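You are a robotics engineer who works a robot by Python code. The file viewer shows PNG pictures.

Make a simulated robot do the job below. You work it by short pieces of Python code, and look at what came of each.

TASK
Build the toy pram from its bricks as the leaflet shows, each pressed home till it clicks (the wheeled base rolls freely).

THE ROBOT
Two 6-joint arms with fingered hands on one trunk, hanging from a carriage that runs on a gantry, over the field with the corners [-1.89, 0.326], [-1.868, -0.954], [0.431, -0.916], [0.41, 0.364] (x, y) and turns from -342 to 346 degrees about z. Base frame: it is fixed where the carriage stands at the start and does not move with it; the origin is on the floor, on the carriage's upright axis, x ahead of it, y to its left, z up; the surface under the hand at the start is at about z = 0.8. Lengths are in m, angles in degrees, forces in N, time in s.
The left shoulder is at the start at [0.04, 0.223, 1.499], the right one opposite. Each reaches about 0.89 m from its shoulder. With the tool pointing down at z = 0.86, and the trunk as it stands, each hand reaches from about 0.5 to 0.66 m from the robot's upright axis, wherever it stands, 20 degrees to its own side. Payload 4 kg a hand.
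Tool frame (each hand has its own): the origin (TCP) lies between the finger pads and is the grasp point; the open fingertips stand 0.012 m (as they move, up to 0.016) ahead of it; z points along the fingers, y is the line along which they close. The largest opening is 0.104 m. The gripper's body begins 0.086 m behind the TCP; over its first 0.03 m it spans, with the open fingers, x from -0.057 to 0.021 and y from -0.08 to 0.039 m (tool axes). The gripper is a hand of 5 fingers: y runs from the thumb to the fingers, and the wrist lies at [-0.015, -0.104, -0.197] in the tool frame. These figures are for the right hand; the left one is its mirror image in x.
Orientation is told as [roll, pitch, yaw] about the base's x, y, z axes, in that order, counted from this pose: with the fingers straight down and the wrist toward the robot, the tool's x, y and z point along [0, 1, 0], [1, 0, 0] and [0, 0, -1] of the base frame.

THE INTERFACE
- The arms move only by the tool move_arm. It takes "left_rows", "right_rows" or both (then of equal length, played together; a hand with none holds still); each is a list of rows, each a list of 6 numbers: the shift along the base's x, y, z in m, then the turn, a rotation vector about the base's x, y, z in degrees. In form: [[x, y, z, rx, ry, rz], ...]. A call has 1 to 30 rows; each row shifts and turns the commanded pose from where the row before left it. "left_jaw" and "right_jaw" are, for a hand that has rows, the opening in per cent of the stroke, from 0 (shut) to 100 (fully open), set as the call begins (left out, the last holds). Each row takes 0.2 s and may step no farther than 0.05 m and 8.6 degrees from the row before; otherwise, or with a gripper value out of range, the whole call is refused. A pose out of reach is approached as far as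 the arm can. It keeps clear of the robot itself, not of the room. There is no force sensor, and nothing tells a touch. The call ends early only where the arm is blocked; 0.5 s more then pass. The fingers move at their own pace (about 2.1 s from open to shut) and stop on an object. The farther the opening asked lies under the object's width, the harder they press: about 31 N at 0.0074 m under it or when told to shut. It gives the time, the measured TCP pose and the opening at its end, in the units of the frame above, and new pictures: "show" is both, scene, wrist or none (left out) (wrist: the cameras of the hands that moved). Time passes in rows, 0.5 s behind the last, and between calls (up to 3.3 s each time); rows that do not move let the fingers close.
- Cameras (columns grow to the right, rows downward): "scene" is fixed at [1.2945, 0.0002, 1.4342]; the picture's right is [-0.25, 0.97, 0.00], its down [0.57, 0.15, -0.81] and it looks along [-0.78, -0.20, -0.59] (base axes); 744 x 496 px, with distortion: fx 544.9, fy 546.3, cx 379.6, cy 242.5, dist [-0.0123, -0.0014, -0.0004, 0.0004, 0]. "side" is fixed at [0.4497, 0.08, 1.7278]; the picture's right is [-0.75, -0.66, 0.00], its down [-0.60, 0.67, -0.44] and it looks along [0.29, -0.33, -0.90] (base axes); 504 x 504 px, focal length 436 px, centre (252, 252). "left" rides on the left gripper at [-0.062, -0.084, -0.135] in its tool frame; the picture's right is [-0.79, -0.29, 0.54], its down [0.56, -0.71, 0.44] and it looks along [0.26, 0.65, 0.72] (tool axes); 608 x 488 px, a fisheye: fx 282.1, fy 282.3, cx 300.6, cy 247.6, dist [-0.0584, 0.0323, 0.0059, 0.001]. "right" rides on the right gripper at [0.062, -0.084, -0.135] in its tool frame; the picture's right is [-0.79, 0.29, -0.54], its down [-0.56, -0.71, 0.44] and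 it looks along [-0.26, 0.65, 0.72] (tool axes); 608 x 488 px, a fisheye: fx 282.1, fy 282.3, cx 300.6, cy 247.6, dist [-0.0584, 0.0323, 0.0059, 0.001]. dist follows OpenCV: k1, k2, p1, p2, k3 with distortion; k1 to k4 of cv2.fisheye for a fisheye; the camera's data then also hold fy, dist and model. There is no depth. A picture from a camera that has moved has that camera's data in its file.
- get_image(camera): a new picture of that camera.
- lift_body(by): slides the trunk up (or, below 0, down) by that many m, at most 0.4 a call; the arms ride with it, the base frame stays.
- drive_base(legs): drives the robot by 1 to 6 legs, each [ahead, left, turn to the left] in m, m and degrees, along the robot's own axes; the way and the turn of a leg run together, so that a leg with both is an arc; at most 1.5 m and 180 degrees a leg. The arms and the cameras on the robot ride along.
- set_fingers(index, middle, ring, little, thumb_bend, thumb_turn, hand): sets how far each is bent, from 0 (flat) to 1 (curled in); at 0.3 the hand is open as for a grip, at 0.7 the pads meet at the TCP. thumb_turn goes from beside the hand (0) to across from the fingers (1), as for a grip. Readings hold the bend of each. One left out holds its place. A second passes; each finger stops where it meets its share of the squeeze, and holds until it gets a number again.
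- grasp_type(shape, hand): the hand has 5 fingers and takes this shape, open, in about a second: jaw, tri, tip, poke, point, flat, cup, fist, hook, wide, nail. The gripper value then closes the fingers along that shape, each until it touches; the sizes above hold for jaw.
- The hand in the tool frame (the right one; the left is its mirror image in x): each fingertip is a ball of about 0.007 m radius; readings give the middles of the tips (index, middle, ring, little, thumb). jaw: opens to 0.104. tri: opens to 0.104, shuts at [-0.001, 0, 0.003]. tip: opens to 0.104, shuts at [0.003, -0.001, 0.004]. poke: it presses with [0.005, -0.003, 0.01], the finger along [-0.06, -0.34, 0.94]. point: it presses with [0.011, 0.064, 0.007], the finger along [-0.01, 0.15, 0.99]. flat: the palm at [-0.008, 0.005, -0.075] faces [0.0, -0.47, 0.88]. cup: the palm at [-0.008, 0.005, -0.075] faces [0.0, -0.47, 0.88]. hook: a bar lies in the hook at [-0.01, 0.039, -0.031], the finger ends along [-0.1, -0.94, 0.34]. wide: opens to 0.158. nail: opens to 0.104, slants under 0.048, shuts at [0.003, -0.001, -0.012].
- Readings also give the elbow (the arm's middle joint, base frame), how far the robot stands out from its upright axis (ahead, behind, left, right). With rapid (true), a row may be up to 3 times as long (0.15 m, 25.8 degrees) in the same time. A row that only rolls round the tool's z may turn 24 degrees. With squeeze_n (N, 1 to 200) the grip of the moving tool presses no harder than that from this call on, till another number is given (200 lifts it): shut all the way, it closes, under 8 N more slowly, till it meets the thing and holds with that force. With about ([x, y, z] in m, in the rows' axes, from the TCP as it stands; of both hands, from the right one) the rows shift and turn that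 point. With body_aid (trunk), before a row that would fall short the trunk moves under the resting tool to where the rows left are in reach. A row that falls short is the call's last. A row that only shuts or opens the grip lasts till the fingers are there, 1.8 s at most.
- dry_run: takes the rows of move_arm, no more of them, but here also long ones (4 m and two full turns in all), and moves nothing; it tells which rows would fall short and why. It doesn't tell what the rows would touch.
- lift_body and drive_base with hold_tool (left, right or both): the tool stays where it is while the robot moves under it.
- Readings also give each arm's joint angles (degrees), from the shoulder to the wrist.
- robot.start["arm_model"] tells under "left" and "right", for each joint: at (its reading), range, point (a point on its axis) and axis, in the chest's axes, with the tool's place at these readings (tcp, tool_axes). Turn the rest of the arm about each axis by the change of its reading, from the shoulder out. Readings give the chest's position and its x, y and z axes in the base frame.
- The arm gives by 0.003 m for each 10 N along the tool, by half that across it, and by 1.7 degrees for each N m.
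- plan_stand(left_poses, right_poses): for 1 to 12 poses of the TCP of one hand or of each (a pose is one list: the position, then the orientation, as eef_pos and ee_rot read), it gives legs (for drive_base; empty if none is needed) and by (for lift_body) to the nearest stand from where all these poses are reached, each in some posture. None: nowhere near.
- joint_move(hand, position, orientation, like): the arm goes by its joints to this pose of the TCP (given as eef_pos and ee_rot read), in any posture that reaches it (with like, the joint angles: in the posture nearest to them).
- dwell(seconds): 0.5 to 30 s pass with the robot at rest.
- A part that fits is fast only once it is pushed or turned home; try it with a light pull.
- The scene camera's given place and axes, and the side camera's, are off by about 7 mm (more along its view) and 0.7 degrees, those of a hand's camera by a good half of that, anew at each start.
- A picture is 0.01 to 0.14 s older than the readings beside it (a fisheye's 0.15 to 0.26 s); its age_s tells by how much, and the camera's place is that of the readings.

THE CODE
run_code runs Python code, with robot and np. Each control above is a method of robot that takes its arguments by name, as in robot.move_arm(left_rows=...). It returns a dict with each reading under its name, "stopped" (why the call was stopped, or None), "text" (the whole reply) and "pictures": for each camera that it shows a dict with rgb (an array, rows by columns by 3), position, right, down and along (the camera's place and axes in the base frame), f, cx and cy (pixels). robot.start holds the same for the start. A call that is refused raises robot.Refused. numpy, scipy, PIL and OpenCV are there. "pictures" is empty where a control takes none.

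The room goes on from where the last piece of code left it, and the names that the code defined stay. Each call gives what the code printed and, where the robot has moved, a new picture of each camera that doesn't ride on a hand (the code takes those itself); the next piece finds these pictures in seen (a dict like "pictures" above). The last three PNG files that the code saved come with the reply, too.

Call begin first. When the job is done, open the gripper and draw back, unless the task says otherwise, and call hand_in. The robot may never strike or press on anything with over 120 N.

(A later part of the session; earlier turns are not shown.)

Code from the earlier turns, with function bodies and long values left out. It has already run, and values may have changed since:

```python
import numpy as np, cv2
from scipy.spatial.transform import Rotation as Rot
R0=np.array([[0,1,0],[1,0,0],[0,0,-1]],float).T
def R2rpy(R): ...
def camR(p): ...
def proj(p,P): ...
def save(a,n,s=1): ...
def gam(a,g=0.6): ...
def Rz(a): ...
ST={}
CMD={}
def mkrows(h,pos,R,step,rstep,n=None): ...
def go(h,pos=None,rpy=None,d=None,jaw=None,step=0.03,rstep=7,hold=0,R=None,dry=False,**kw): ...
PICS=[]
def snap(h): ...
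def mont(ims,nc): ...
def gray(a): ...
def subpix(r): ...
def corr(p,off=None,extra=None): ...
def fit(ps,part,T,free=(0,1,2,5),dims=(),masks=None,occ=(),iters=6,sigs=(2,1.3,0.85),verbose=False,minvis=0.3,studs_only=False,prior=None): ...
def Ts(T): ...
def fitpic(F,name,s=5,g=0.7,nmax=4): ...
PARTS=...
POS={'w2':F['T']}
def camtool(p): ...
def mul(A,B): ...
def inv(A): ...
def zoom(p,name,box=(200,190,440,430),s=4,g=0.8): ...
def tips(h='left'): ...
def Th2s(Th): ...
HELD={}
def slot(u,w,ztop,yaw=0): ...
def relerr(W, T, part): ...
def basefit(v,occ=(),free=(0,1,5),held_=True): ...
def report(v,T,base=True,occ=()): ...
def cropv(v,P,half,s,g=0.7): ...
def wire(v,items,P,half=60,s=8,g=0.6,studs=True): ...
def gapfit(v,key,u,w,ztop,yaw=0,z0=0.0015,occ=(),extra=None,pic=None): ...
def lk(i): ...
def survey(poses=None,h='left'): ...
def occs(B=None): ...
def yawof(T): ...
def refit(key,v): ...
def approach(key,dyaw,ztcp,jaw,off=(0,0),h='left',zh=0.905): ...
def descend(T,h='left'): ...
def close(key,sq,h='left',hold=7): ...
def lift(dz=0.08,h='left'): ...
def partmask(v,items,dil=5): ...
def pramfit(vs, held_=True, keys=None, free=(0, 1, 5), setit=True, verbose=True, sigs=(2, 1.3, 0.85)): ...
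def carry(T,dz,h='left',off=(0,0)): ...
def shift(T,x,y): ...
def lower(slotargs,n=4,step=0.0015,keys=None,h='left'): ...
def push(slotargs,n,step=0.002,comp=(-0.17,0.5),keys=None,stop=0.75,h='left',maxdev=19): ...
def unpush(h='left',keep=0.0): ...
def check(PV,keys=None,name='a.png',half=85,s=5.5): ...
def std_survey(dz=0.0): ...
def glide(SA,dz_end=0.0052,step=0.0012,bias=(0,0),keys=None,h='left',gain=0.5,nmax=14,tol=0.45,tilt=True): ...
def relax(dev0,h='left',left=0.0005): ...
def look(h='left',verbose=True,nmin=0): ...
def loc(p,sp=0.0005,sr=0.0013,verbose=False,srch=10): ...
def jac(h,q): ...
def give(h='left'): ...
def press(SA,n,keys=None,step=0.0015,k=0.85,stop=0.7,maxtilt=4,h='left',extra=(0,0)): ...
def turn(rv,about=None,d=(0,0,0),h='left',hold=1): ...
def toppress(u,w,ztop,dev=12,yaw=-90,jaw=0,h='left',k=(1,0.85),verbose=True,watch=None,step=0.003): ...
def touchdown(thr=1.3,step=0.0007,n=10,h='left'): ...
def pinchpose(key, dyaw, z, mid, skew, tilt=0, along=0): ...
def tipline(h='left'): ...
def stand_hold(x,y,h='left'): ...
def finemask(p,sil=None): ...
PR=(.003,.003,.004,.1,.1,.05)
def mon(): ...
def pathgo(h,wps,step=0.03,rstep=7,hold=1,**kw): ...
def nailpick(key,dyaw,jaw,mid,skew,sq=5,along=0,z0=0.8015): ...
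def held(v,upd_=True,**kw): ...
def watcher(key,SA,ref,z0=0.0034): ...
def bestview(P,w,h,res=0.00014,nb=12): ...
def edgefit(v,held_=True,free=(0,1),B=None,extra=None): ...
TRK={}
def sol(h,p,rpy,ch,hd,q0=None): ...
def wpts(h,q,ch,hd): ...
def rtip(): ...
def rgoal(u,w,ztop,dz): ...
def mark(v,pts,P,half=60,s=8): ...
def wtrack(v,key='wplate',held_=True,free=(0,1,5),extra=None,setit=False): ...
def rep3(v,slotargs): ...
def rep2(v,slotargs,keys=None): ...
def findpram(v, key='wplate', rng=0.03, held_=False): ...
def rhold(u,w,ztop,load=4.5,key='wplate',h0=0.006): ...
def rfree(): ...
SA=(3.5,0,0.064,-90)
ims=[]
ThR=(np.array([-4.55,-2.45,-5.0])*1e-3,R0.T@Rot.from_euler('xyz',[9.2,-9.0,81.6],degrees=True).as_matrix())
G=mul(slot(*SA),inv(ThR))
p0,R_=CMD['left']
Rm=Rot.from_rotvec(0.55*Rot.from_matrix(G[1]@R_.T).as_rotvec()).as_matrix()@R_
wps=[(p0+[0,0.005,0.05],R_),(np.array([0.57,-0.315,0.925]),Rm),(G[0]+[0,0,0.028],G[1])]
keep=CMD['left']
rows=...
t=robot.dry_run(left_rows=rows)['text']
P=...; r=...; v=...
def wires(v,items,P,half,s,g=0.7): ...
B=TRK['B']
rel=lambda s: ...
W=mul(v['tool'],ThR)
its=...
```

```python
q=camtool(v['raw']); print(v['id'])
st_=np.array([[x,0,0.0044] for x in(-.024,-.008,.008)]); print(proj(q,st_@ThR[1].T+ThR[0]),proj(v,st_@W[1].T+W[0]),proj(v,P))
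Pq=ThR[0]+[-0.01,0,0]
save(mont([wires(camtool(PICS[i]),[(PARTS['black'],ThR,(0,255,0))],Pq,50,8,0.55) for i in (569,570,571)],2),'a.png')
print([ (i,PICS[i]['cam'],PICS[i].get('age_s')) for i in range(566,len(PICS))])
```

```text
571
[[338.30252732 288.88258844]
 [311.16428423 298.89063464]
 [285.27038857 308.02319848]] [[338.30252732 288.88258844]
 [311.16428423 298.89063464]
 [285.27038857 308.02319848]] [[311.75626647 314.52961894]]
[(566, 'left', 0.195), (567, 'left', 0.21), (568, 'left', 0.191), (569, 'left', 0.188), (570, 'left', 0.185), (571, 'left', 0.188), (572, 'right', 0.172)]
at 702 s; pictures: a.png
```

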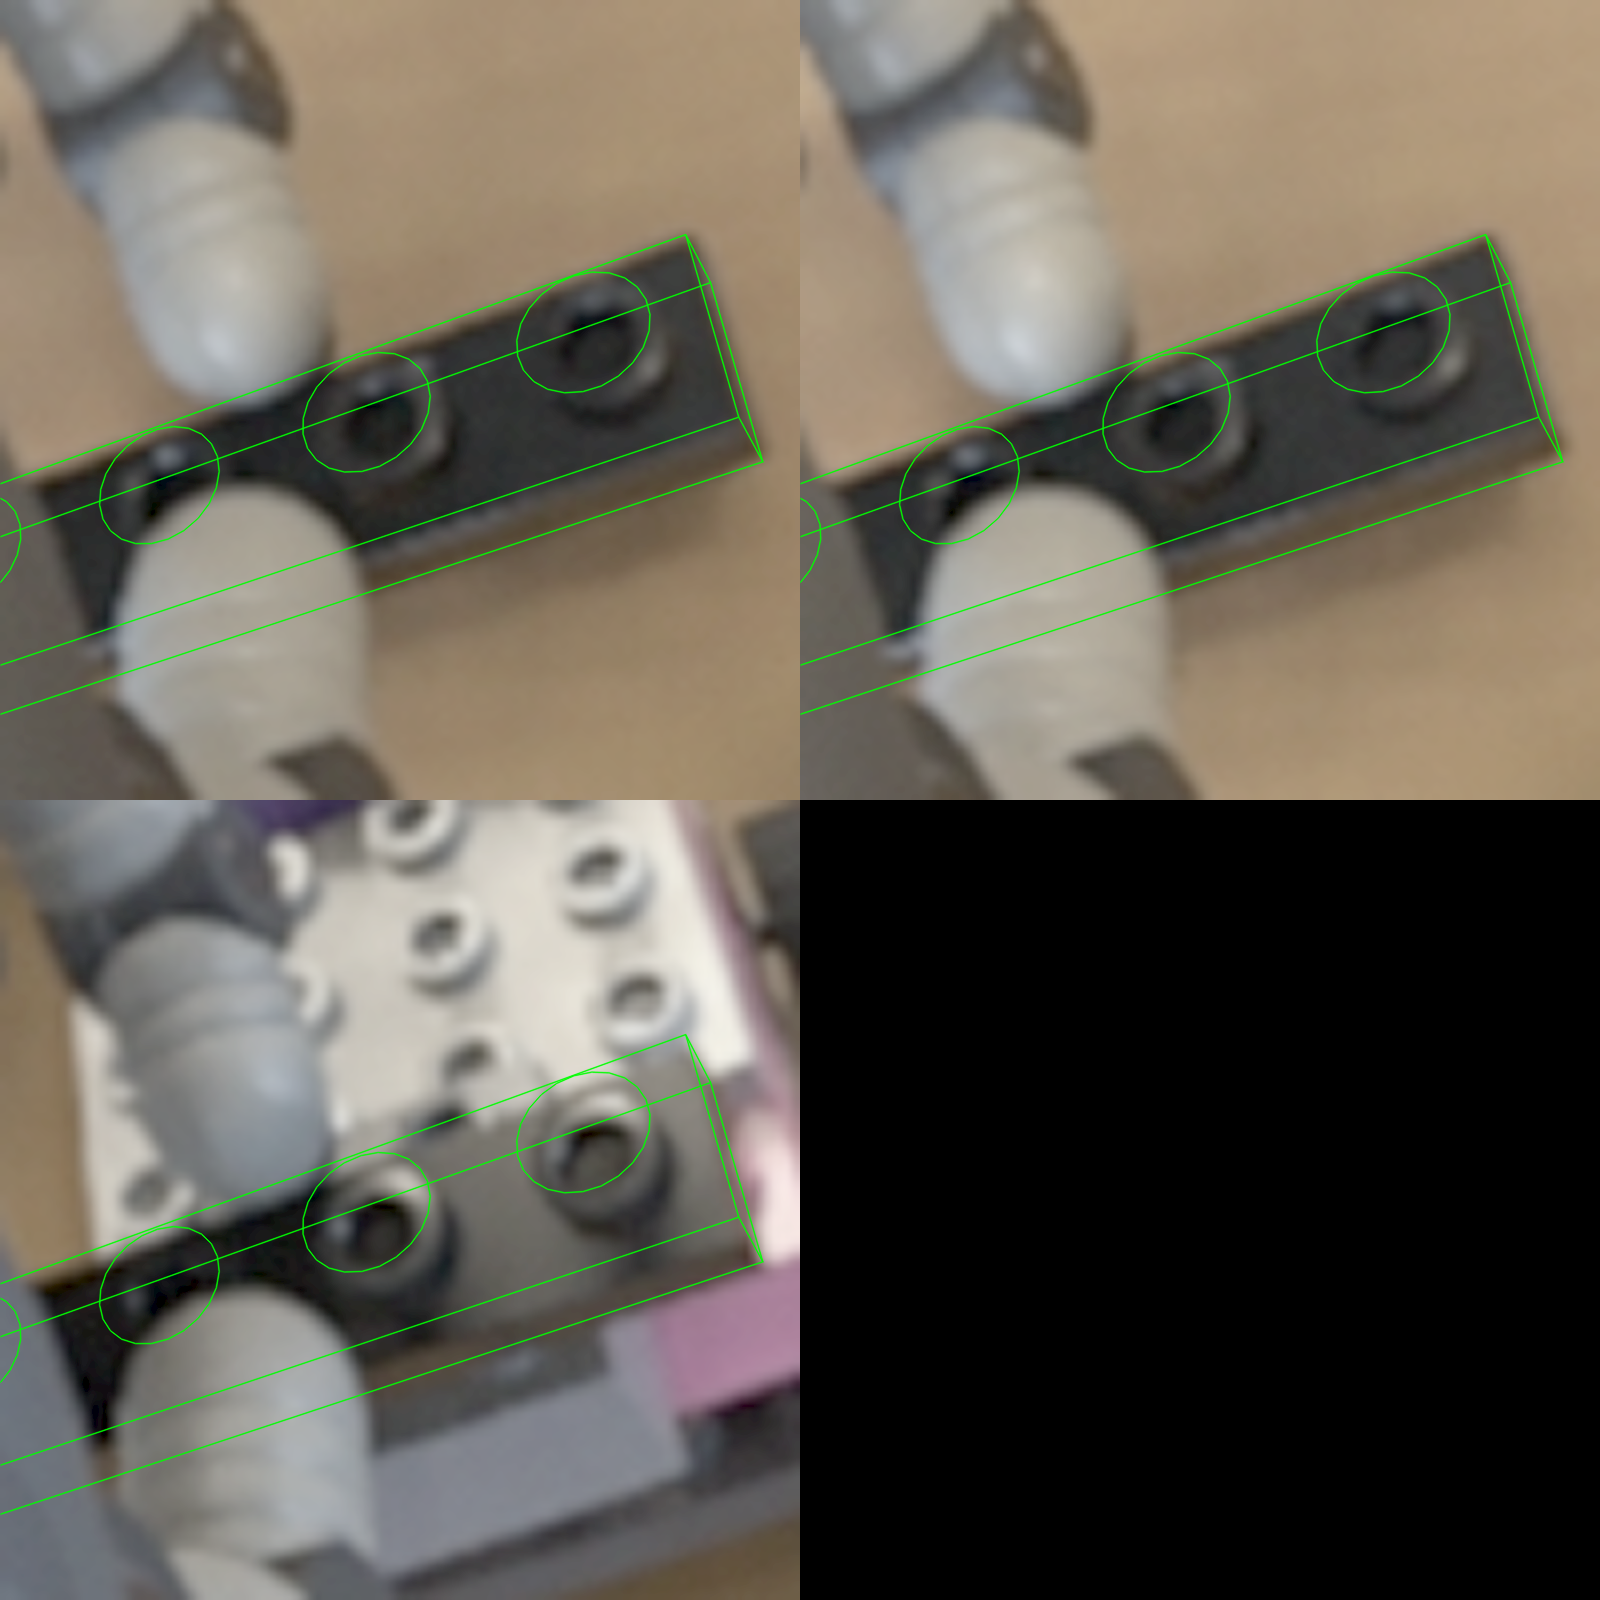

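```python
def cropx(v,c,half,s,g=0.7):
    M=np.array([[1/s,0,c[0]-half],[0,1/s,c[1]-half]]); n=int(2*half*s)
    return gam(cv2.warpAffine(v['rgb'],M,(n,n),flags=cv2.INTER_CUBIC|cv2.WARP_INVERSE_MAP),g)
def wires(v,items,P,half,s,g=0.7,studs=True):
    c=np.round(proj(v,P)[0]); a=cropx(v,c,half,s,g).copy(); px=lambda X:np.round(((proj(v,X)-c+half)*s)*16).astype(np.int32)
    for part,T,col in items:
        ax,by,H=part['nx']*.008,part['ny']*.008,part['H']; W=lambda X:np.array(X,float)@T[1].T+T[0]
        for z in(0,-H): cv2.polylines(a,[px(W([[ax,by,z],[-ax,by,z],[-ax,-by,z],[ax,-by,z]]))],True,col,1,cv2.LINE_AA,4)
        for x in(ax,-ax):
            for y in(by,-by): cv2.polylines(a,[px(W([[x,y,0],[x,y,-H]]))],False,col,1,cv2.LINE_AA,4)
        t=np.linspace(0,2*np.pi,24)
        for i in range(part['nx'] if studs else 0):
            for j in range(part['ny']-1 if part.get('slope') else 0,part['ny']):
                cv2.polylines(a,[px(W(np.c_[(i-(part['nx']-1)/2)*.016+.00475*np.cos(t),(j-(part['ny']-1)/2)*.016+.00475*np.sin(t),0*t+.0044]))],True,col,1,cv2.LINE_AA,4)
    return a
cR=np.round(proj(r,P+[0,0.02,0])[0]); print(cR)
tom=lambda pts:np.round((np.array(pts,float)-[960,0])/10+cR-48).astype(np.int32)
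mR=np.zeros((488,608),np.uint8); cv2.fillPoly(mR,[tom([(960,200),(1560,200),(1600,420),(1590,520),(1610,610),(1500,670),(1440,740),(1330,860),(1300,960),(960,960)])],255)
mG=mR.copy(); cv2.fillPoly(mG,[tom([(1300,250),(1700,250),(1700,640),(1380,400)])],0)
oc=[(PARTS['pbrick'],rel((-2,0,.0576,90))),(PARTS['wplate'],rel((.5,0,.0448,-90)))]
TG=rel((3,0,.0576,0)); TG0=(TG[0]+[0,0.002,0.0],TG[1])
FG=fit([r],PARTS['grey'],TG0,masks=[mG],free=(1,2),minvis=0.05,occ=[(p,(T[0]+[0,0.003,0],T[1])) for p,T in oc],sigs=(1.3,0.85)); dG=FG['T'][0]-TG[0]; print('grey shift',dG*1e3,FG['sd']*1e3)
r2=dict(r); r2['position']=np.array(r['position'])-dG
mB=mR.copy(); cv2.fillPoly(mB,[tom([(960,200),(1375,200),(1375,420),(1440,510),(1560,590),(1600,640),(1500,960),(960,960)])],0)
# left frames with a clean background, put at the present tool pose
def atpose(p,tool):
    q=camtool(p); Rq=camR(q); q=dict(q); q['position']=tool[0]+tool[1]@np.array(q['position']); q['right'],q['down'],q['along']=(tool[1]@Rq).T; return q
Ls=[atpose(PICS[i],v['tool']) for i in (569,570)]; mL=[finemask(PICS[i]) for i in (569,570)]
for nm,ps,ms,so in (('left',Ls,mL,False),('left studs',Ls,mL,True),('both',Ls+[r2,r2],mL+[mB,mB],False)):
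    F=fit(ps,PARTS['black'],W,masks=ms,free=(0,1,2,3,4,5),minvis=0.05,prior=(.002,.002,.002,.1,.1,.05),sigs=(1.3,0.85),studs_only=so,iters=8)
    print(nm,Th2s(mul(inv(v['tool']),F['T'])),relerr(F['T'],rel(SA),PARTS['black']),(F['sd']*1e3).round(2),len(F['V']))
its=[(PARTS['black'],F['T'],(0,255,0)),(PARTS['grey'],TG,(255,255,0))]
save(np.hstack([wires(Ls[1],its[:1],F['T'][0]+[0,0.01,0],48,10,0.55),wires(r2,its,P+[0,0.02,0.005],32,15)]),'a.png')
```

```text
[308. 186.]
grey shift [ 0.          3.70686284 -0.33083343] [0.28583379 0.25931111]
left [-4.59 -2.47 -4.94] [ 8.88 -9.37 81.99] (array([ 2.00292357, -0.98746072, 11.60945745]), array([-0.79362411,  0.22612473, -0.18597461])) [0.19 0.09 0.26 8.52 8.8  6.65] 2
left studs [-4.5  -3.33 -4.72] [14.31 -7.49 82.24] (array([ 3.43135524, -0.70667265, 11.29513792]), array([ 1.13223802, -5.2319923 , -0.28709696])) [ 0.26  0.15  0.38 14.12 20.14 11.42] 2
both [-4.47 -2.2  -4.46] [ 8.85 -8.79 81.68] (array([ 1.67166363, -1.00881884, 11.16426057]), array([-0.26648974,  0.30356155, -0.57702415])) [0.13 0.08 0.19 7.56 8.45 5.85] 4
at 702 s; pictures: a.png
```

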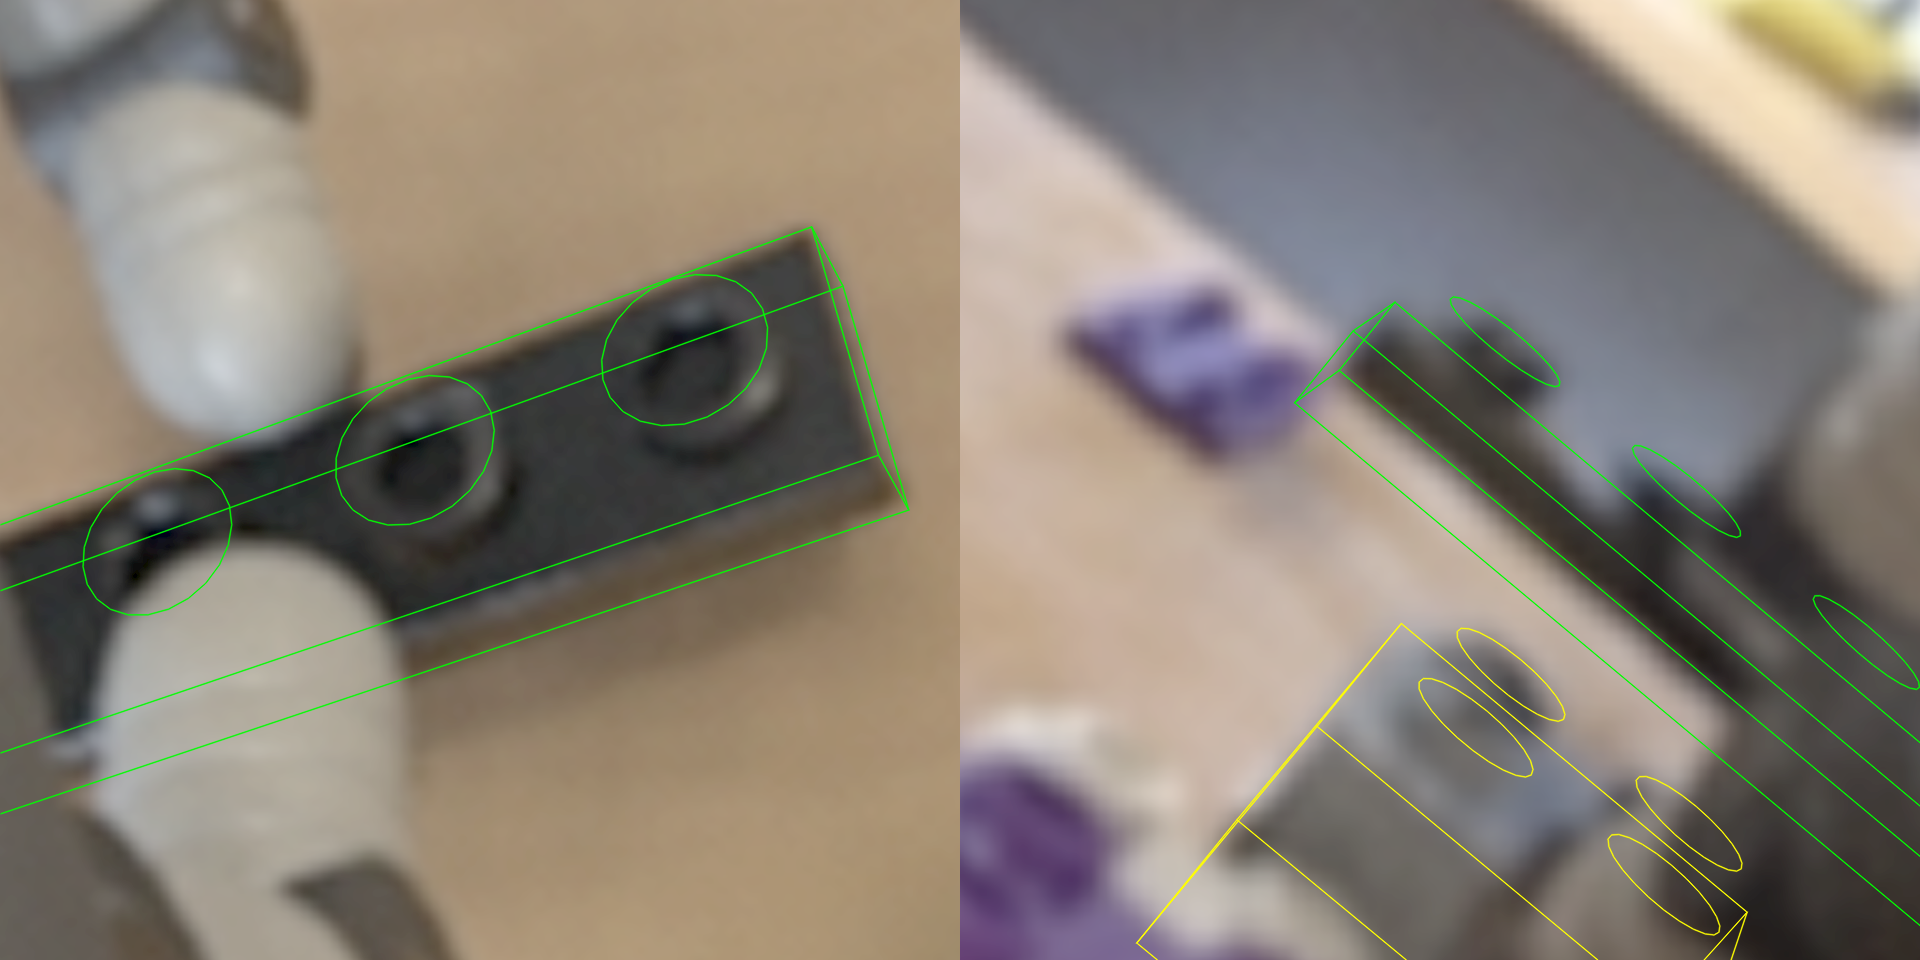

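```python
v0=loc(PICS[553]); print(Ts(POS['black']))
F0=fit([v0],PARTS['black'],POS['black'],masks=[finemask(PICS[553])],free=(0,1,5),minvis=0.05); print(Ts(F0['T']))
F1=fit([v0],PARTS['black'],F0['T'],masks=[finemask(PICS[553])],free=(0,1,2,3,4,5),minvis=0.05,prior=(.002,.002,.002,.1,.1,.05),sigs=(1.3,0.85)); print('flat, all free',Ts(F1['T']))
outs=[]
for roll in (0,-8,-16):
    W0=(W[0],Rot.from_rotvec([0,-roll,0],degrees=True).as_matrix()@W[1]); 
    for ps,ms in ((Ls,mL),(Ls+[r2,r2],mL+[mB,mB])):
        F=fit(ps,PARTS['black'],W0,masks=ms,free=(0,1,2,3,4,5),minvis=0.05,prior=(.002,.002,.002,.1,.1,.05),sigs=(0.85,),iters=8)
        print(roll,len(ps),Th2s(mul(inv(v['tool']),F['T'])),[x.round(2) for x in relerr(F['T'],rel(SA),PARTS['black'])],F['res']); outs.append(F)
F=outs[3]; its=[(PARTS['black'],F['T'],(0,255,0)),(PARTS['grey'],TG,(255,255,0))]
save(mont([wires(v0,[(PARTS['black'],F0['T'],(0,255,0))],F0['T'][0]+[-0.01,0,0],45,10,0.5),cropx(v0,np.round(proj(v0,F0['T'][0]+[-0.01,0,0])[0]),45,10,0.5),wires(Ls[1],its[:1],F['T'][0]+[0,0.01,0],45,10,0.5),wires(r2,its,P+[0,0.02,0.005],30,15)],2),'a.png')
```

```text
[ 588.26 -334.07  803.9 ] [ 0.    0.   13.55]
[ 588.34 -334.13  803.9 ] [ 0.    0.   13.54]
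flat, all free [ 589.62 -335.34  802.03] [ 4.91 -3.54 15.54]
0 2 [-4.63 -2.51 -4.99] [ 8.85 -9.02 81.79] [array([ 2.04, -0.92, 11.67]), array([-0.48,  0.29, -0.43])] [3.1 3.1]
0 4 [-4.45 -2.19 -4.47] [ 8.94 -9.04 81.81] [array([ 1.68, -1.06, 11.17]), array([-0.5 ,  0.19, -0.41])] [3.1 3.1 7.6 7.6]
-8 2 [-4.3  -1.85 -3.68] [ 7.38 -8.85 81.73] [array([ 1.06, -1.11, 10.42]), array([-0.33,  1.76, -0.52])] [3. 3.]
-8 4 [-4.86 -3.34 -6.54] [ 9.37 -7.95 81.19] [array([ 3.12, -0.69, 13.1 ]), array([ 0.48, -0.14, -1.2 ])] [3.2 3.3 5.6 5.6]
-16 2 [-4.1  -1.89 -3.05] [ 2.05 -9.75 82.27] [array([ 0.44, -1.31,  9.81]), array([-1.19,  7.  ,  0.08])] [3.5 3.5]
-16 4 [-4.56 -3.43 -4.63] [-5.7  -8.71 81.75] [array([ 1.29, -0.77, 11.39]), array([-0.23, 14.85, -0.55])] [4.  4.  9.6 9.6]
at 702 s; pictures: a.png
```

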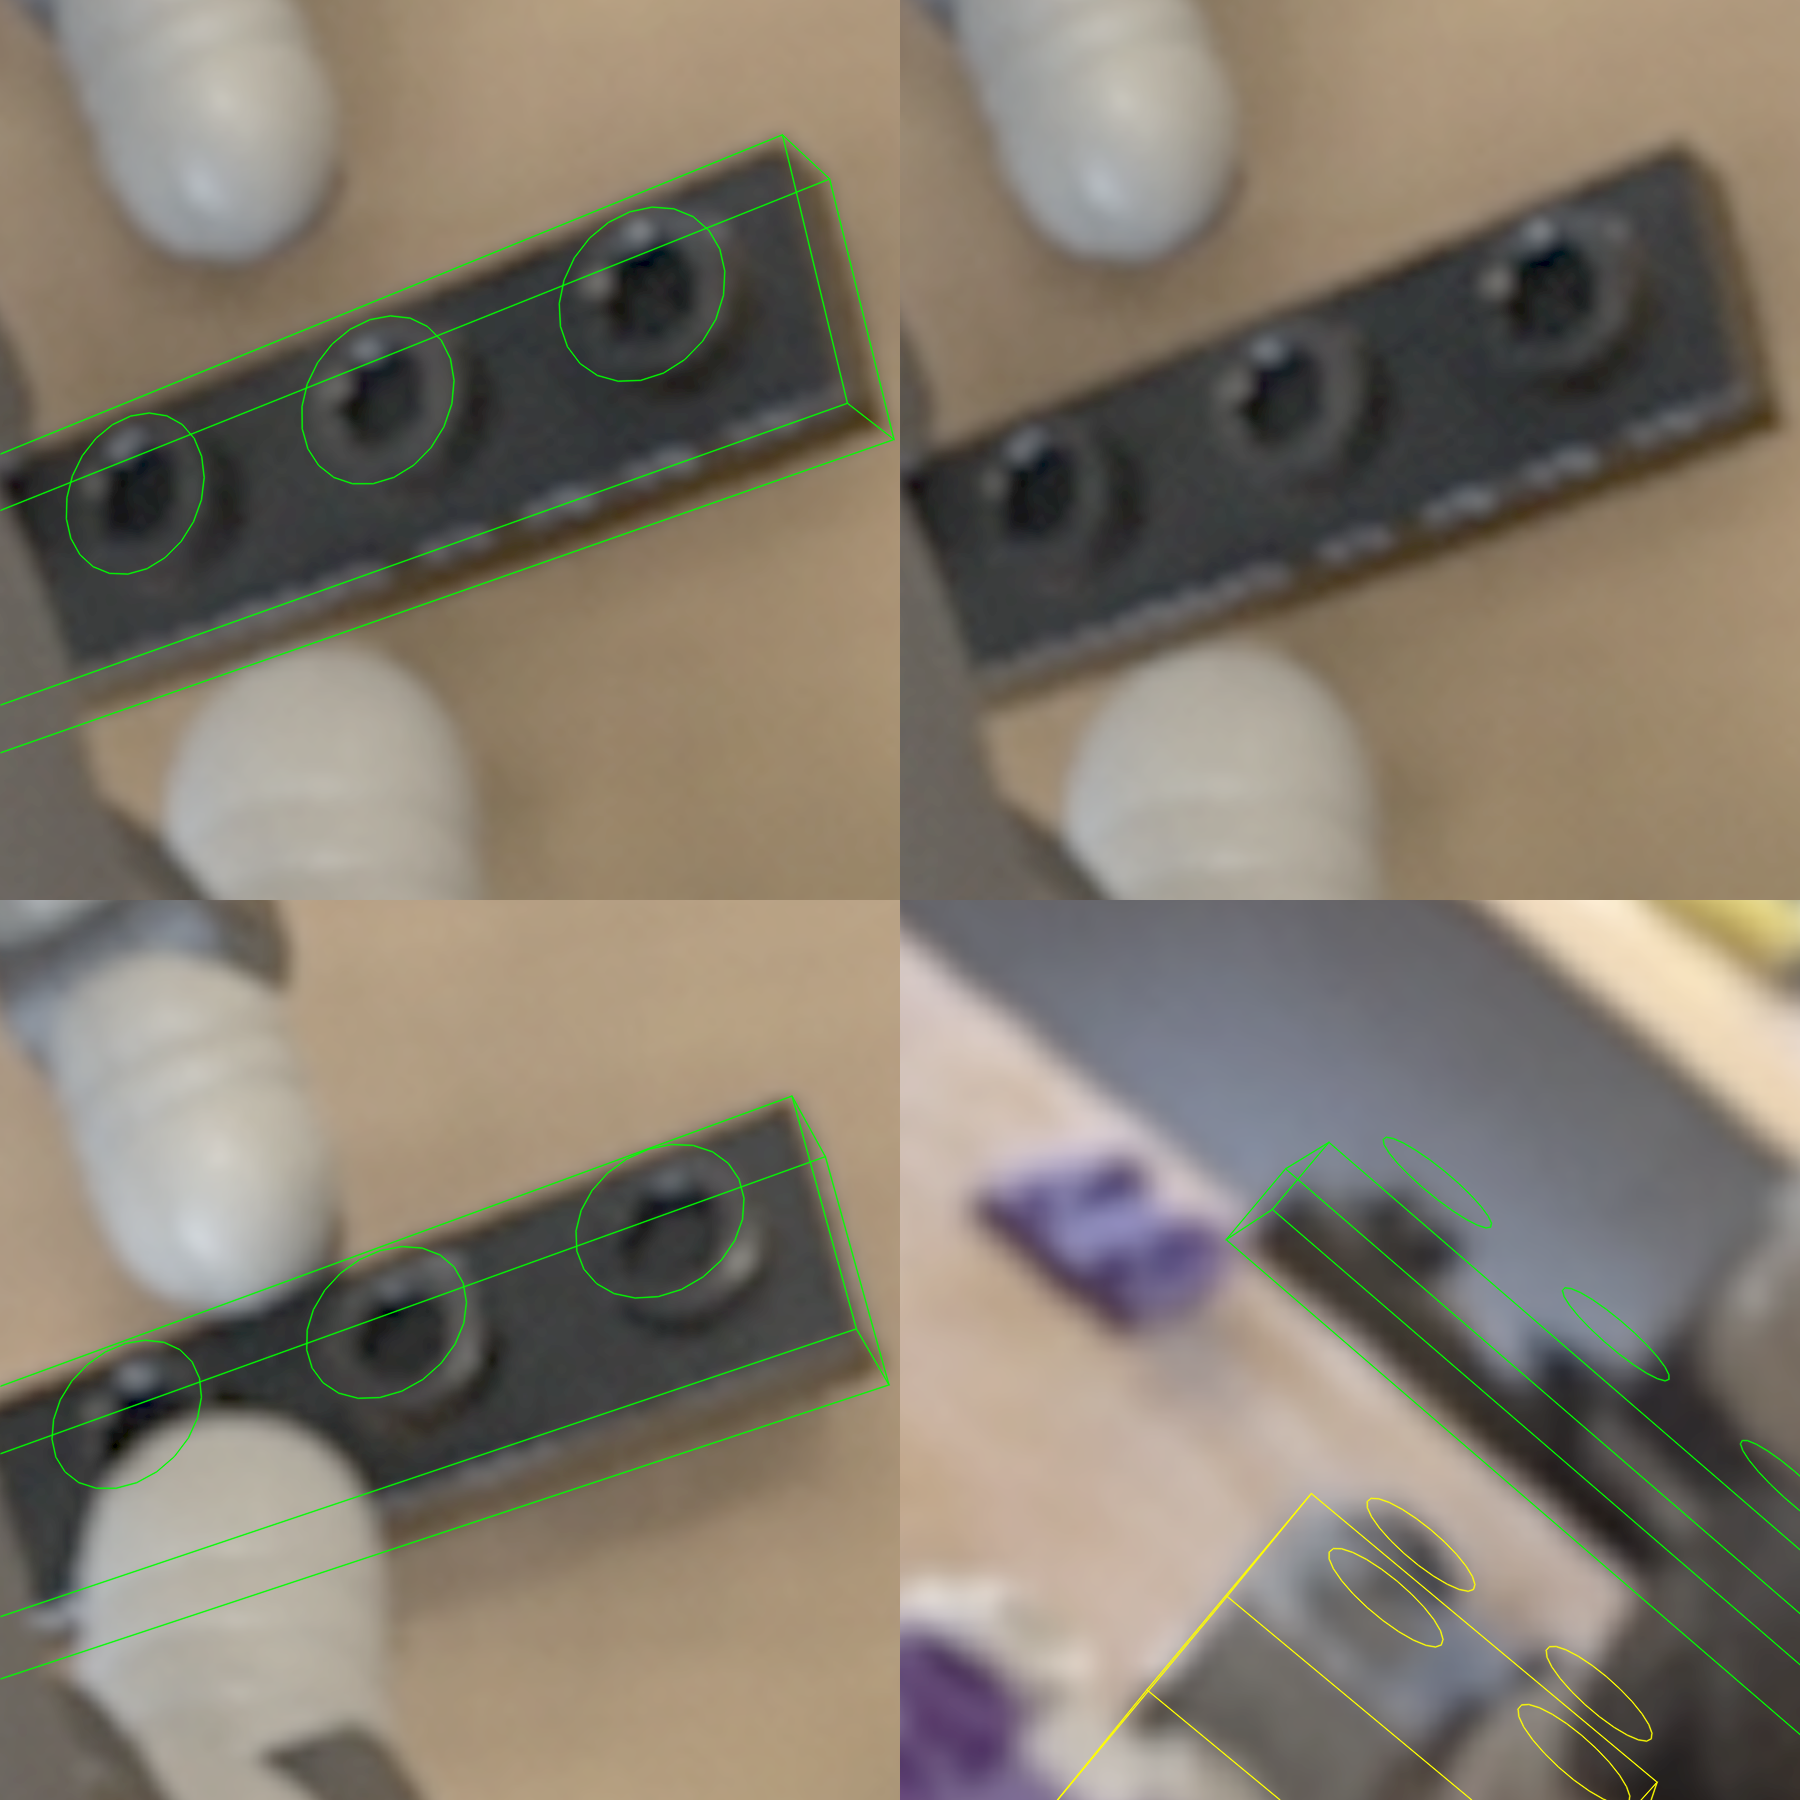

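```python
Th1=(ThR[0].copy(),R0.T@Rot.from_euler('xyz',[1.5,-8.0,81.6],degrees=True).as_matrix())
qs=[camtool(PICS[i]) for i in (569,570)]
F=fit(qs,PARTS['black'],Th1,masks=mL,free=(0,1,5),minvis=0.05,sigs=(1.3,0.85)); Th1=F['T']; print(Th2s(Th1),F['res'])
HELD['Th']=Th1
def rep4(v):
    W=mul(v['tool'],HELD['Th']); B0=POS['base']; B=wtrack(v,'wplate',free=(0,1),extra=TRK.get('mask')); TRK['B']=B
    T=mul(B,mul(inv(B0),slot(*SA))); d,r=relerr(W,T,HELD['part'])
    print(f"#{v['id']} n{v['n']} rel",d.round(2),r.round(1),'dev',v['dev'].round(1),'pram',((B[0]-B0[0])*1e3)[:2].round(1),'w',ST['left_grip_width']); return d,r,W,B
TRK['B']=(TRK['B'][0],POS['base'][1])
d,rr,W,B=rep4(v)
turn(-B[1]@rr,about=W[0]+W[1]@[0,0,-0.0064],d=B[1]@(np.array([0,0,8.5])-d)*1e-3,hold=2)
v=look(verbose=False); d,rr,W,B=rep4(v); r=corr(snap('right')); r2=dict(r); r2['position']=np.array(r['position'])-dG
rel=lambda s:mul(TRK['B'],mul(inv(POS['base']),slot(*s)))
its=[(PARTS['black'],W,(0,255,0)),(PARTS['grey'],rel((3,0,.0576,0)),(255,255,0))]
save(np.hstack([wires(v,its,W[0]+[0,0.01,0],48,10,0.6),wires(r2,its,P+[0,0.02,0.005],32,15)]),'a.png')
```

```text
[-4.69 -3.14 -5.  ] [ 1.5  -8.   81.35] [3.7 3.8]
#571 n8 rel [ 1.95 -0.25 11.65] [ 0.5  7.7 -0.5] dev [ 0.6 -1.5 -0.3] pram [-1.5 -1. ] w 0.008
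#573 n19 rel [0.81 0.07 8.8 ] [ 0.1  0.2 -0.1] dev [ 0.8 -1.4  0.1] pram [-2.2 -0.9] w 0.008
at 704 s; pictures: scene, side, a.png
```

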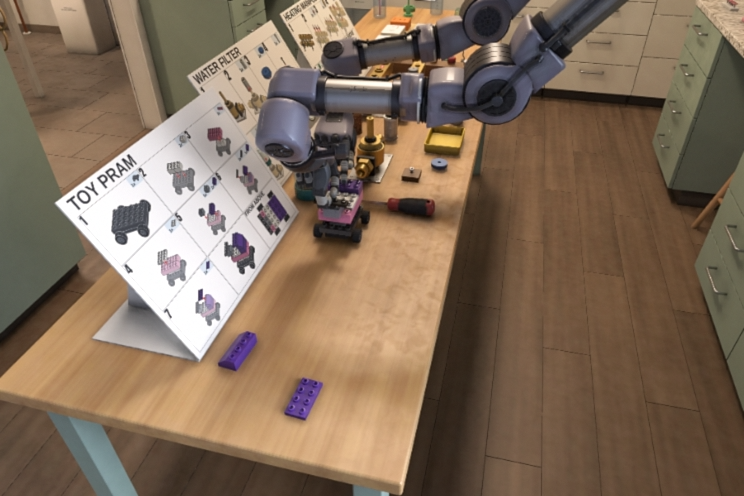

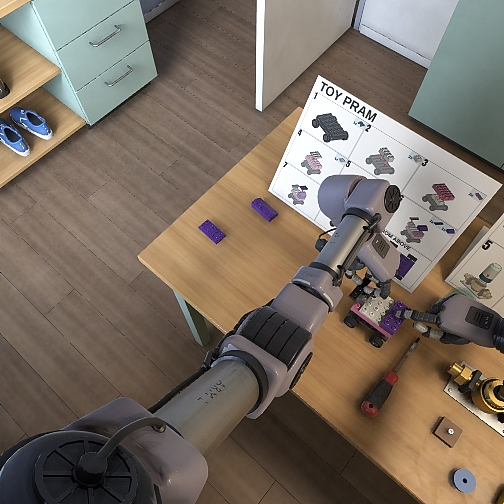

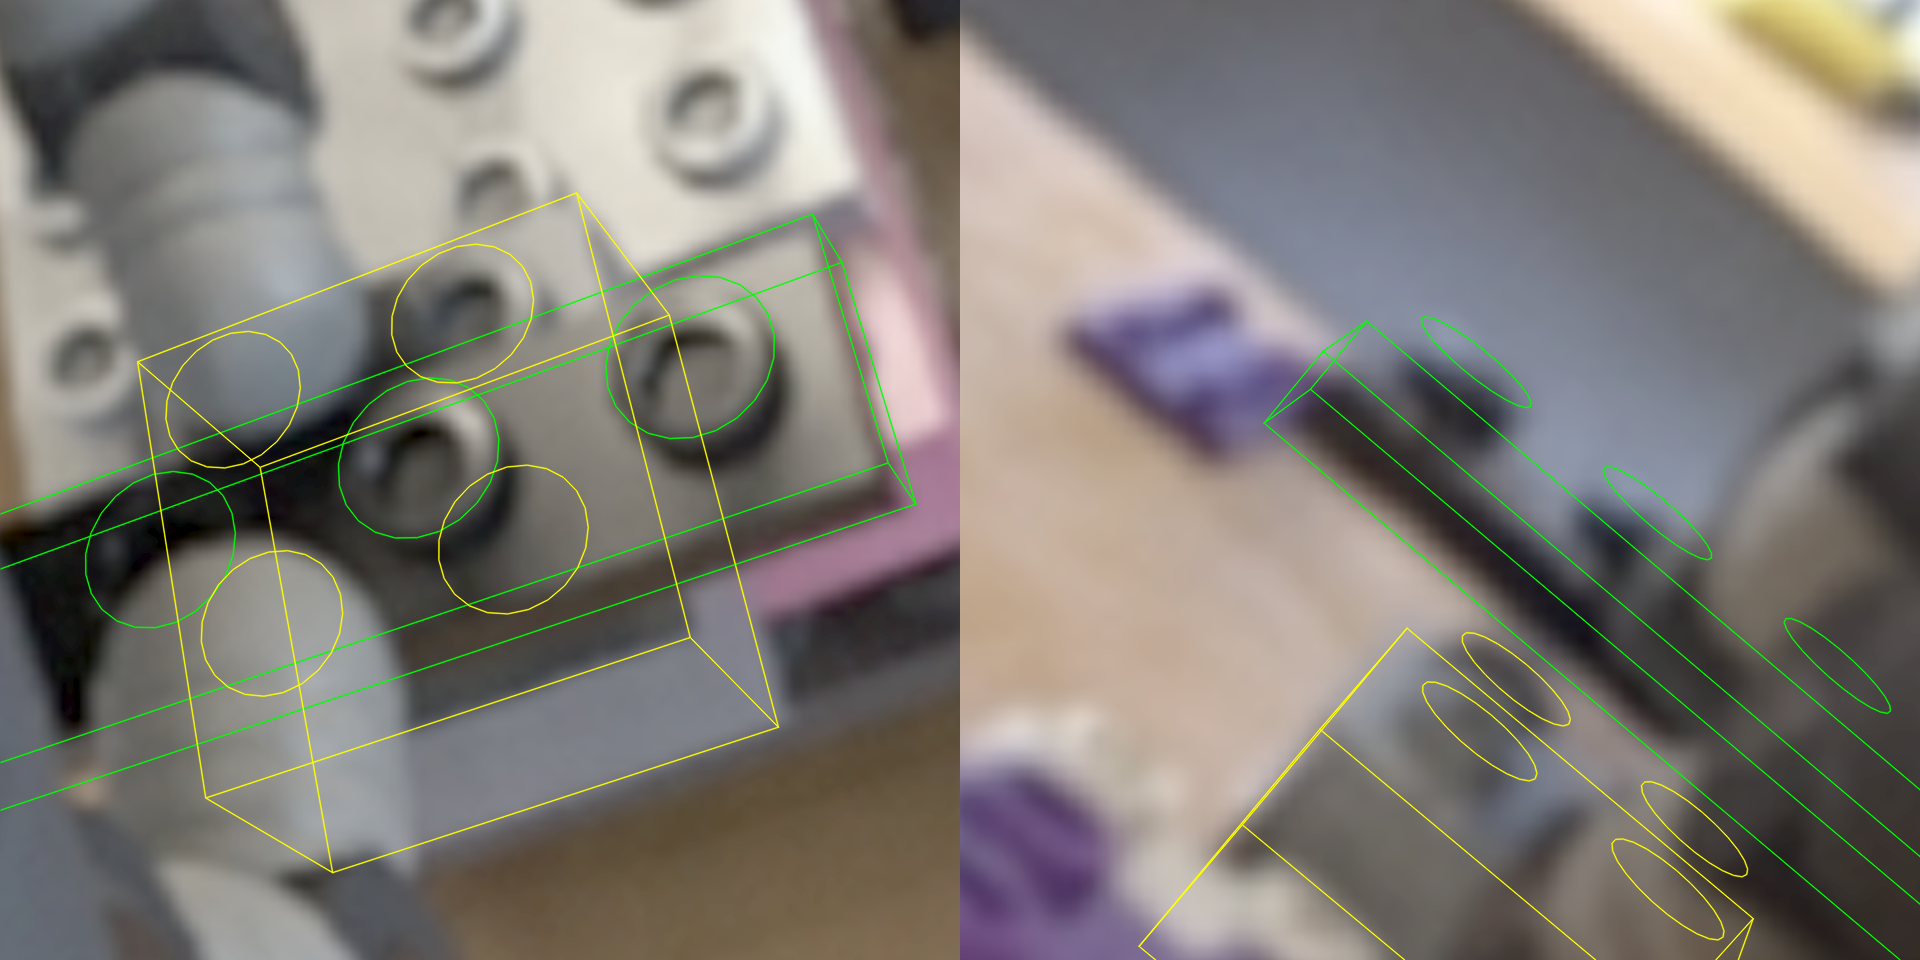

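```python
def both(v,W,name='a.png'):
    r=corr(snap('right')); r2=dict(r); r2['position']=np.array(r['position'])-dG
    rel=lambda s:mul(TRK['B'],mul(inv(POS['base']),slot(*s)))
    its=[(PARTS['black'],W,(0,255,0)),(PARTS['grey'],rel((3,0,.0576,0)),(255,255,0))]
    a=np.hstack([wires(v,its,W[0]+[0,0.01,0],44,10,0.6),wires(r2,its,P+[0,0.02,0.002],29.35,15)[:880,:880]])
    if name: save(a,name)
    return a
for i in range(9):
    if d[2]<5.6 and np.hypot(d[0]-0.15,d[1])<0.4: break
    dz=-min(1.3,max(d[2]-5.2,0))
    go('left',d=B[1]@np.array([-0.55*(d[0]-0.15),-0.55*d[1],dz])*1e-3,hold=1); v=look(verbose=False); d,rr,W,B=rep4(v)
a=both(v,W,None)
for i in range(3):
    go('left',d=[0,0,-0.0008],hold=1); v=look(verbose=False); d,rr,W,B=rep4(v)
    if d[2]<3.4: break
save(np.vstack([a,both(v,W,None)]),'a.png')
```

```text
#575 n18 rel [0.34 0.04 7.18] [ 0.   0.2 -0.1] dev [ 1.4 -1.3 -0.2] pram [-1.5 -0.8] w 0.008
#576 n19 rel [-0.34  0.04  6.51] [-0.   0.2 -0. ] dev [ 0.5 -1.3  0.4] pram [-1.8 -0.9] w 0.008
#577 n21 rel [0.7  0.35 4.99] [-0.   0.2 -0. ] dev [ 1.2 -1.   0.2] pram [-1.9 -1. ] w 0.008
#578 n21 rel [0.77 0.28 4.82] [-0.   0.2 -0. ] dev [ 1.6 -0.8  0. ] pram [-1.9 -0.8] w 0.008
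#579 n21 rel [0.41 0.2  4.37] [-0.   0.2 -0. ] dev [ 1.6 -0.8 -0.4] pram [-1.8 -1. ] w 0.0081
#581 n21 rel [0.18 0.14 4.4 ] [-0.   0.2 -0.1] dev [ 1.2 -1.   0.4] pram [-2. -1.] w 0.0083
#582 n21 rel [0.5  0.28 3.56] [ 0.   0.2 -0.1] dev [ 1.4 -0.8  0.4] pram [-2.1 -1. ] w 0.0084
#583 n21 rel [0.59 0.34 3.58] [ 0.   0.2 -0.1] dev [ 1.5 -0.8  1.2] pram [-2.1 -1. ] w 0.0084
at 710 s; pictures: scene, side, a.png
```

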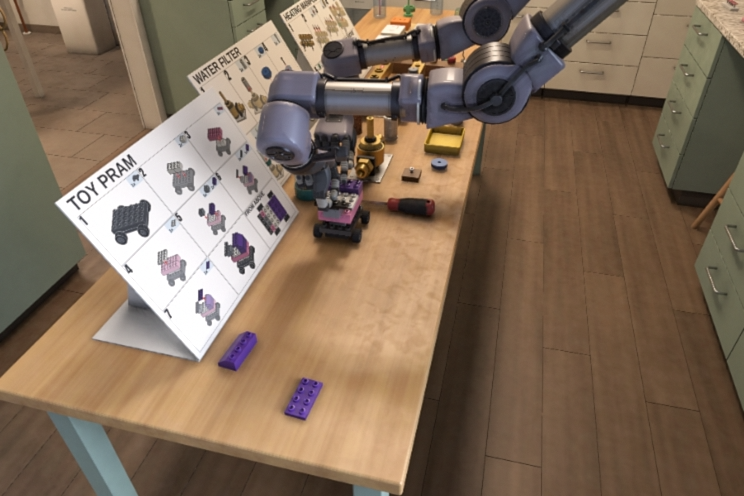

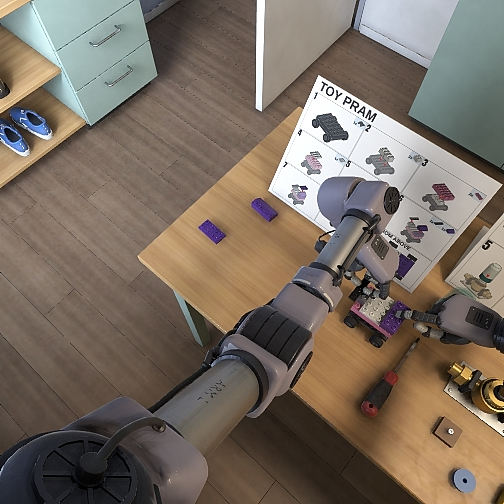

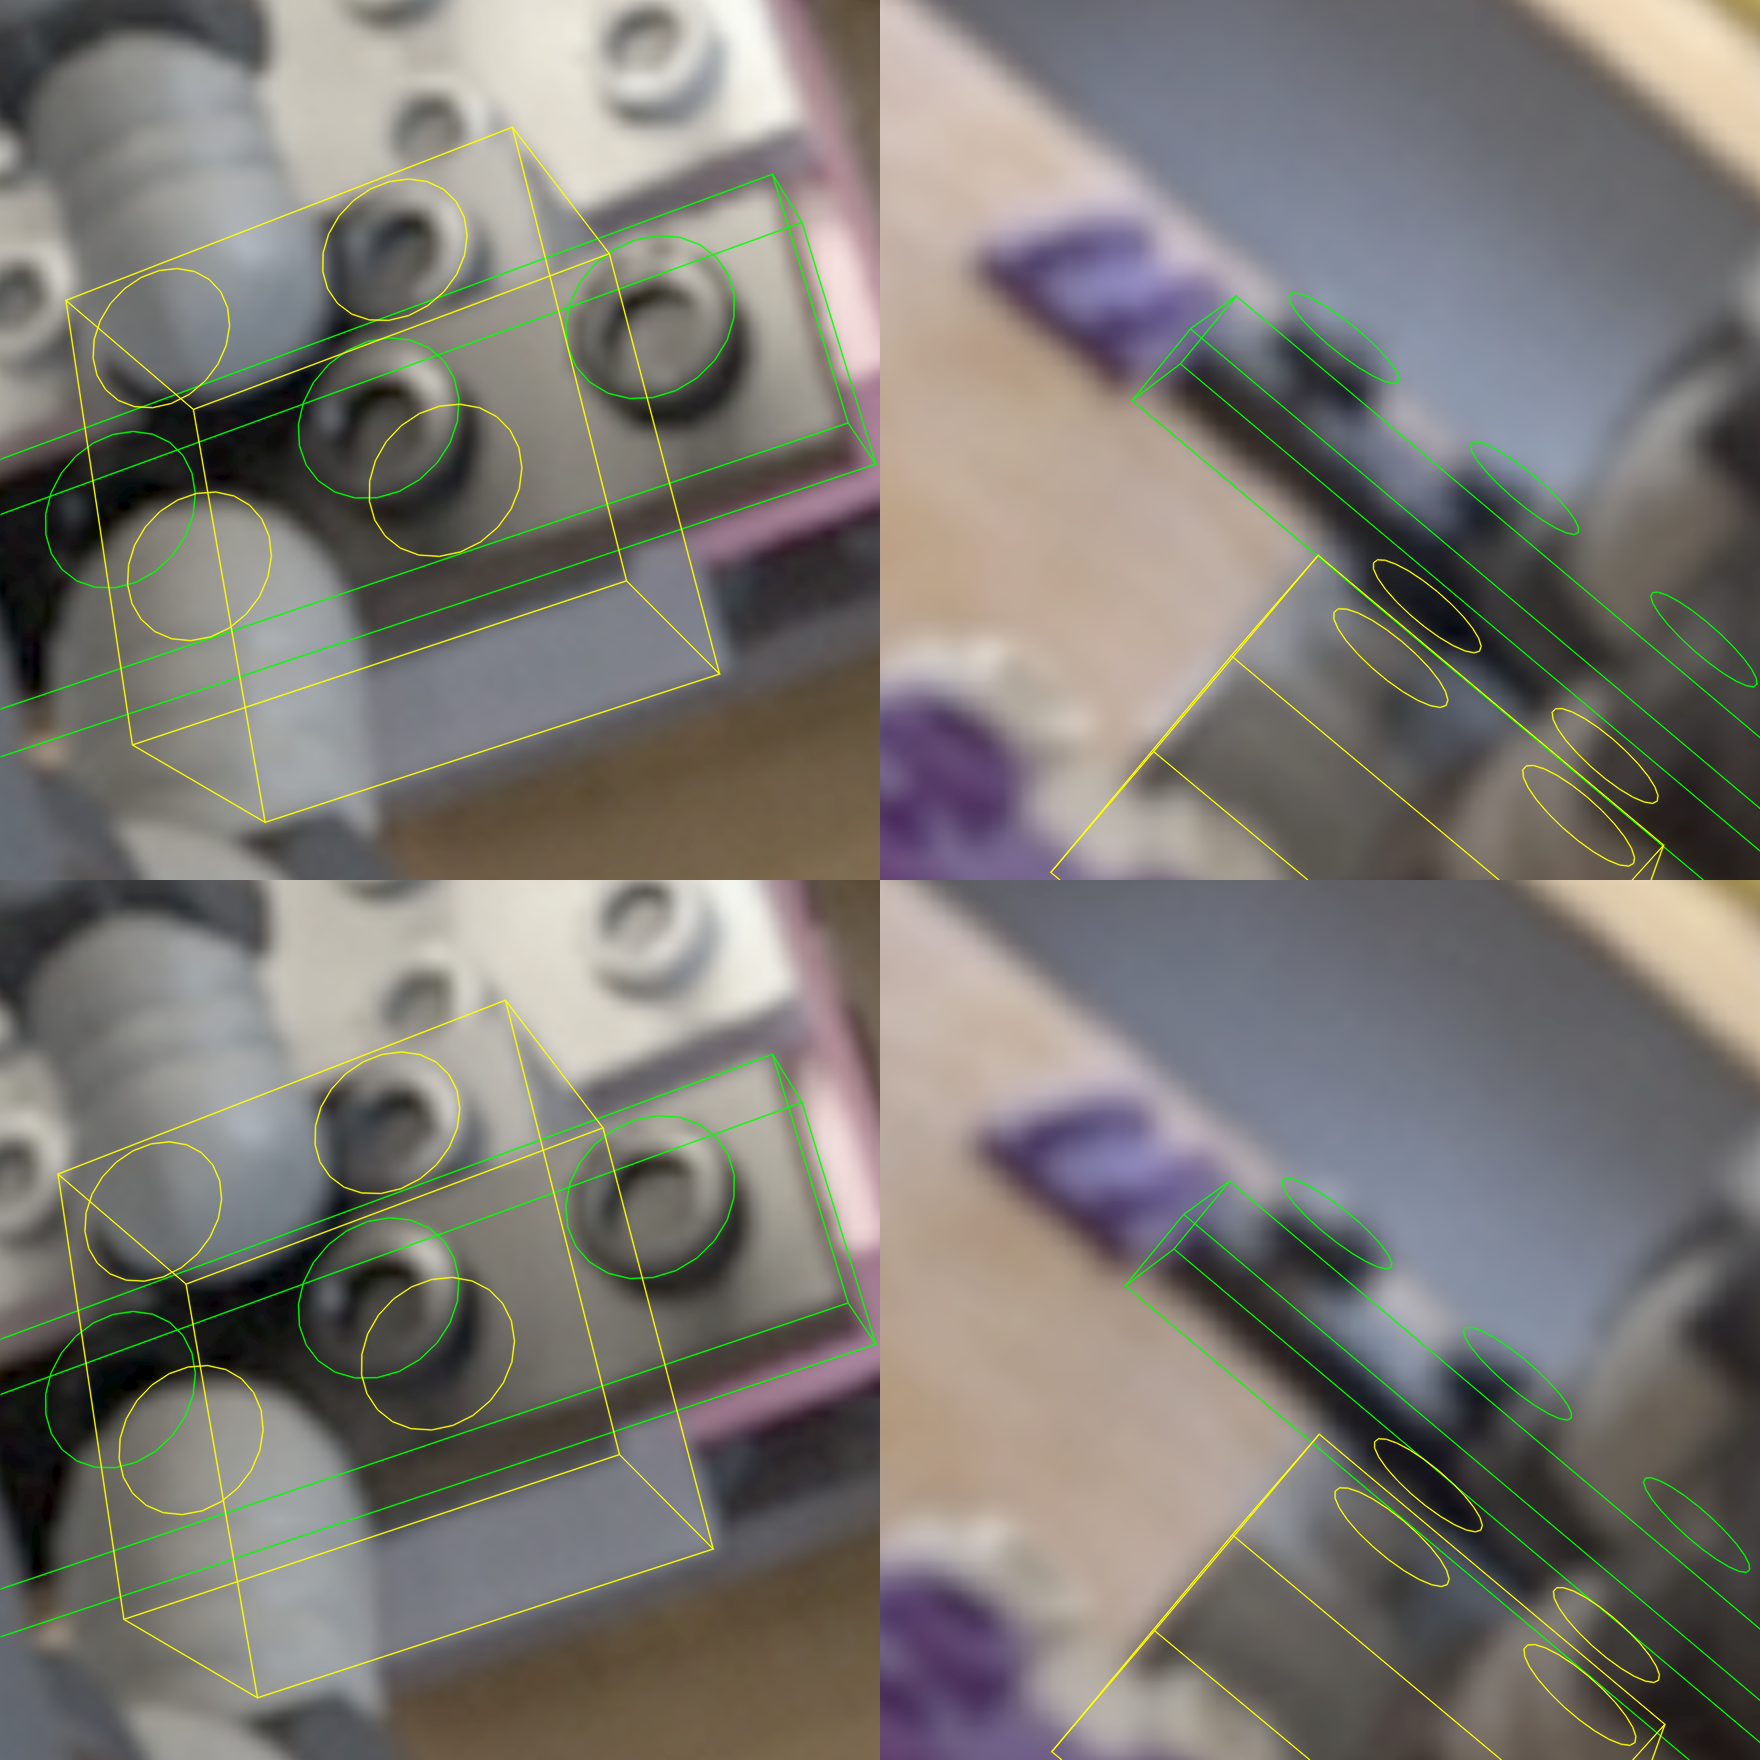

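```python
def studshift(v,ref,c=(340,291),h=9):
    a=gray(ref['rgb'])[c[1]-h:c[1]+h+1,c[0]-h:c[0]+h+1]; b=gray(v['rgb'])[c[1]-h-7:c[1]+h+8,c[0]-h-7:c[0]+h+8]
    s_,mx=subpix(cv2.matchTemplate(b,a,cv2.TM_CCOEFF_NORMED)); return (None if s_ is None else (s_-7).round(2)),round(mx,2)
ref=PICS[577]; print([ (i,studshift(PICS[i],ref),studshift(PICS[i],ref,(313,301))) for i in (578,579,581,582,583)])
g=give()[0]; print(g); tot=np.zeros(3)
for i in range(4):
    dd=-0.0008*np.array([0.85*g[0]+(0.3 if i<2 else 0),0.85*g[1],1]); tot+=dd; go('left',d=dd,hold=1); v=look(verbose=False); d,rr,W,B=rep4(v); print(studshift(v,ref),studshift(v,ref,(313,301)))
both(v,W); tips()
```

```text
[(578, (array([ 0.  , -0.01], dtype=float32), 1.0), (array([-0.01,  0.  ], dtype=float32), 1.0)), (579, (array([-0.01, -0.23], dtype=float32), 0.98), (array([ 0.01, -0.08], dtype=float32), 1.0)), (581, (array([ 0.05, -0.23], dtype=float32), 0.98), (array([ 0.1 , -0.01], dtype=float32), 1.0)), (582, (array([-0.08, -1.13], dtype=float32), 0.99), (array([ 0.23, -0.35], dtype=float32), 0.98)), (583, (array([-0.06, -1.11], dtype=float32), 0.99), (array([ 0.22, -0.35], dtype=float32), 0.98))]
[-0.04658992 -1.01466765  1.        ]
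#585 n22 rel [0.33 0.14 2.87] [ 0.   0.2 -0.1] dev [ 1.6 -1.7  1.3] pram [-2.  -1.1] w 0.0089
(array([-0.15, -1.27], dtype=float32), 0.97) (array([ 0.14, -0.33], dtype=float32), 0.97)
#586 n22 rel [0.51 0.24 2.67] [-0.   0.2 -0.1] dev [ 2.  -2.3  1.9] pram [-2.  -1.1] w 0.0089
(array([-0.24, -1.39], dtype=float32), 0.96) (array([-0.02, -0.43], dtype=float32), 0.96)
#587 n21 rel [0.77 0.41 2.37] [ 0.   0.2 -0. ] dev [ 1.8 -2.7  2.4] pram [-2.4 -0.9] w 0.0087
(array([-0.31, -1.43], dtype=float32), 0.95) (array([-0.1 , -0.38], dtype=float32), 0.96)
#588 n21 rel [0.89 0.64 2.28] [-0.1  0.2  0. ] dev [ 1.8 -3.   3.1] pram [-2.5 -0.8] w 0.0087
(array([-0.43, -1.11], dtype=float32), 0.97) (array([-0.22, -0.23], dtype=float32), 0.96)
left tips [[-7.1, 7.5, -12.5], [9.2, -2.3, -56.9], [0.2, -14.0, -14.0]] w 0.0087 bend [0.75, 1.0, 1.0, 1.0, 0.5, 1.0]
at 713 s; pictures: scene, side, a.png
```

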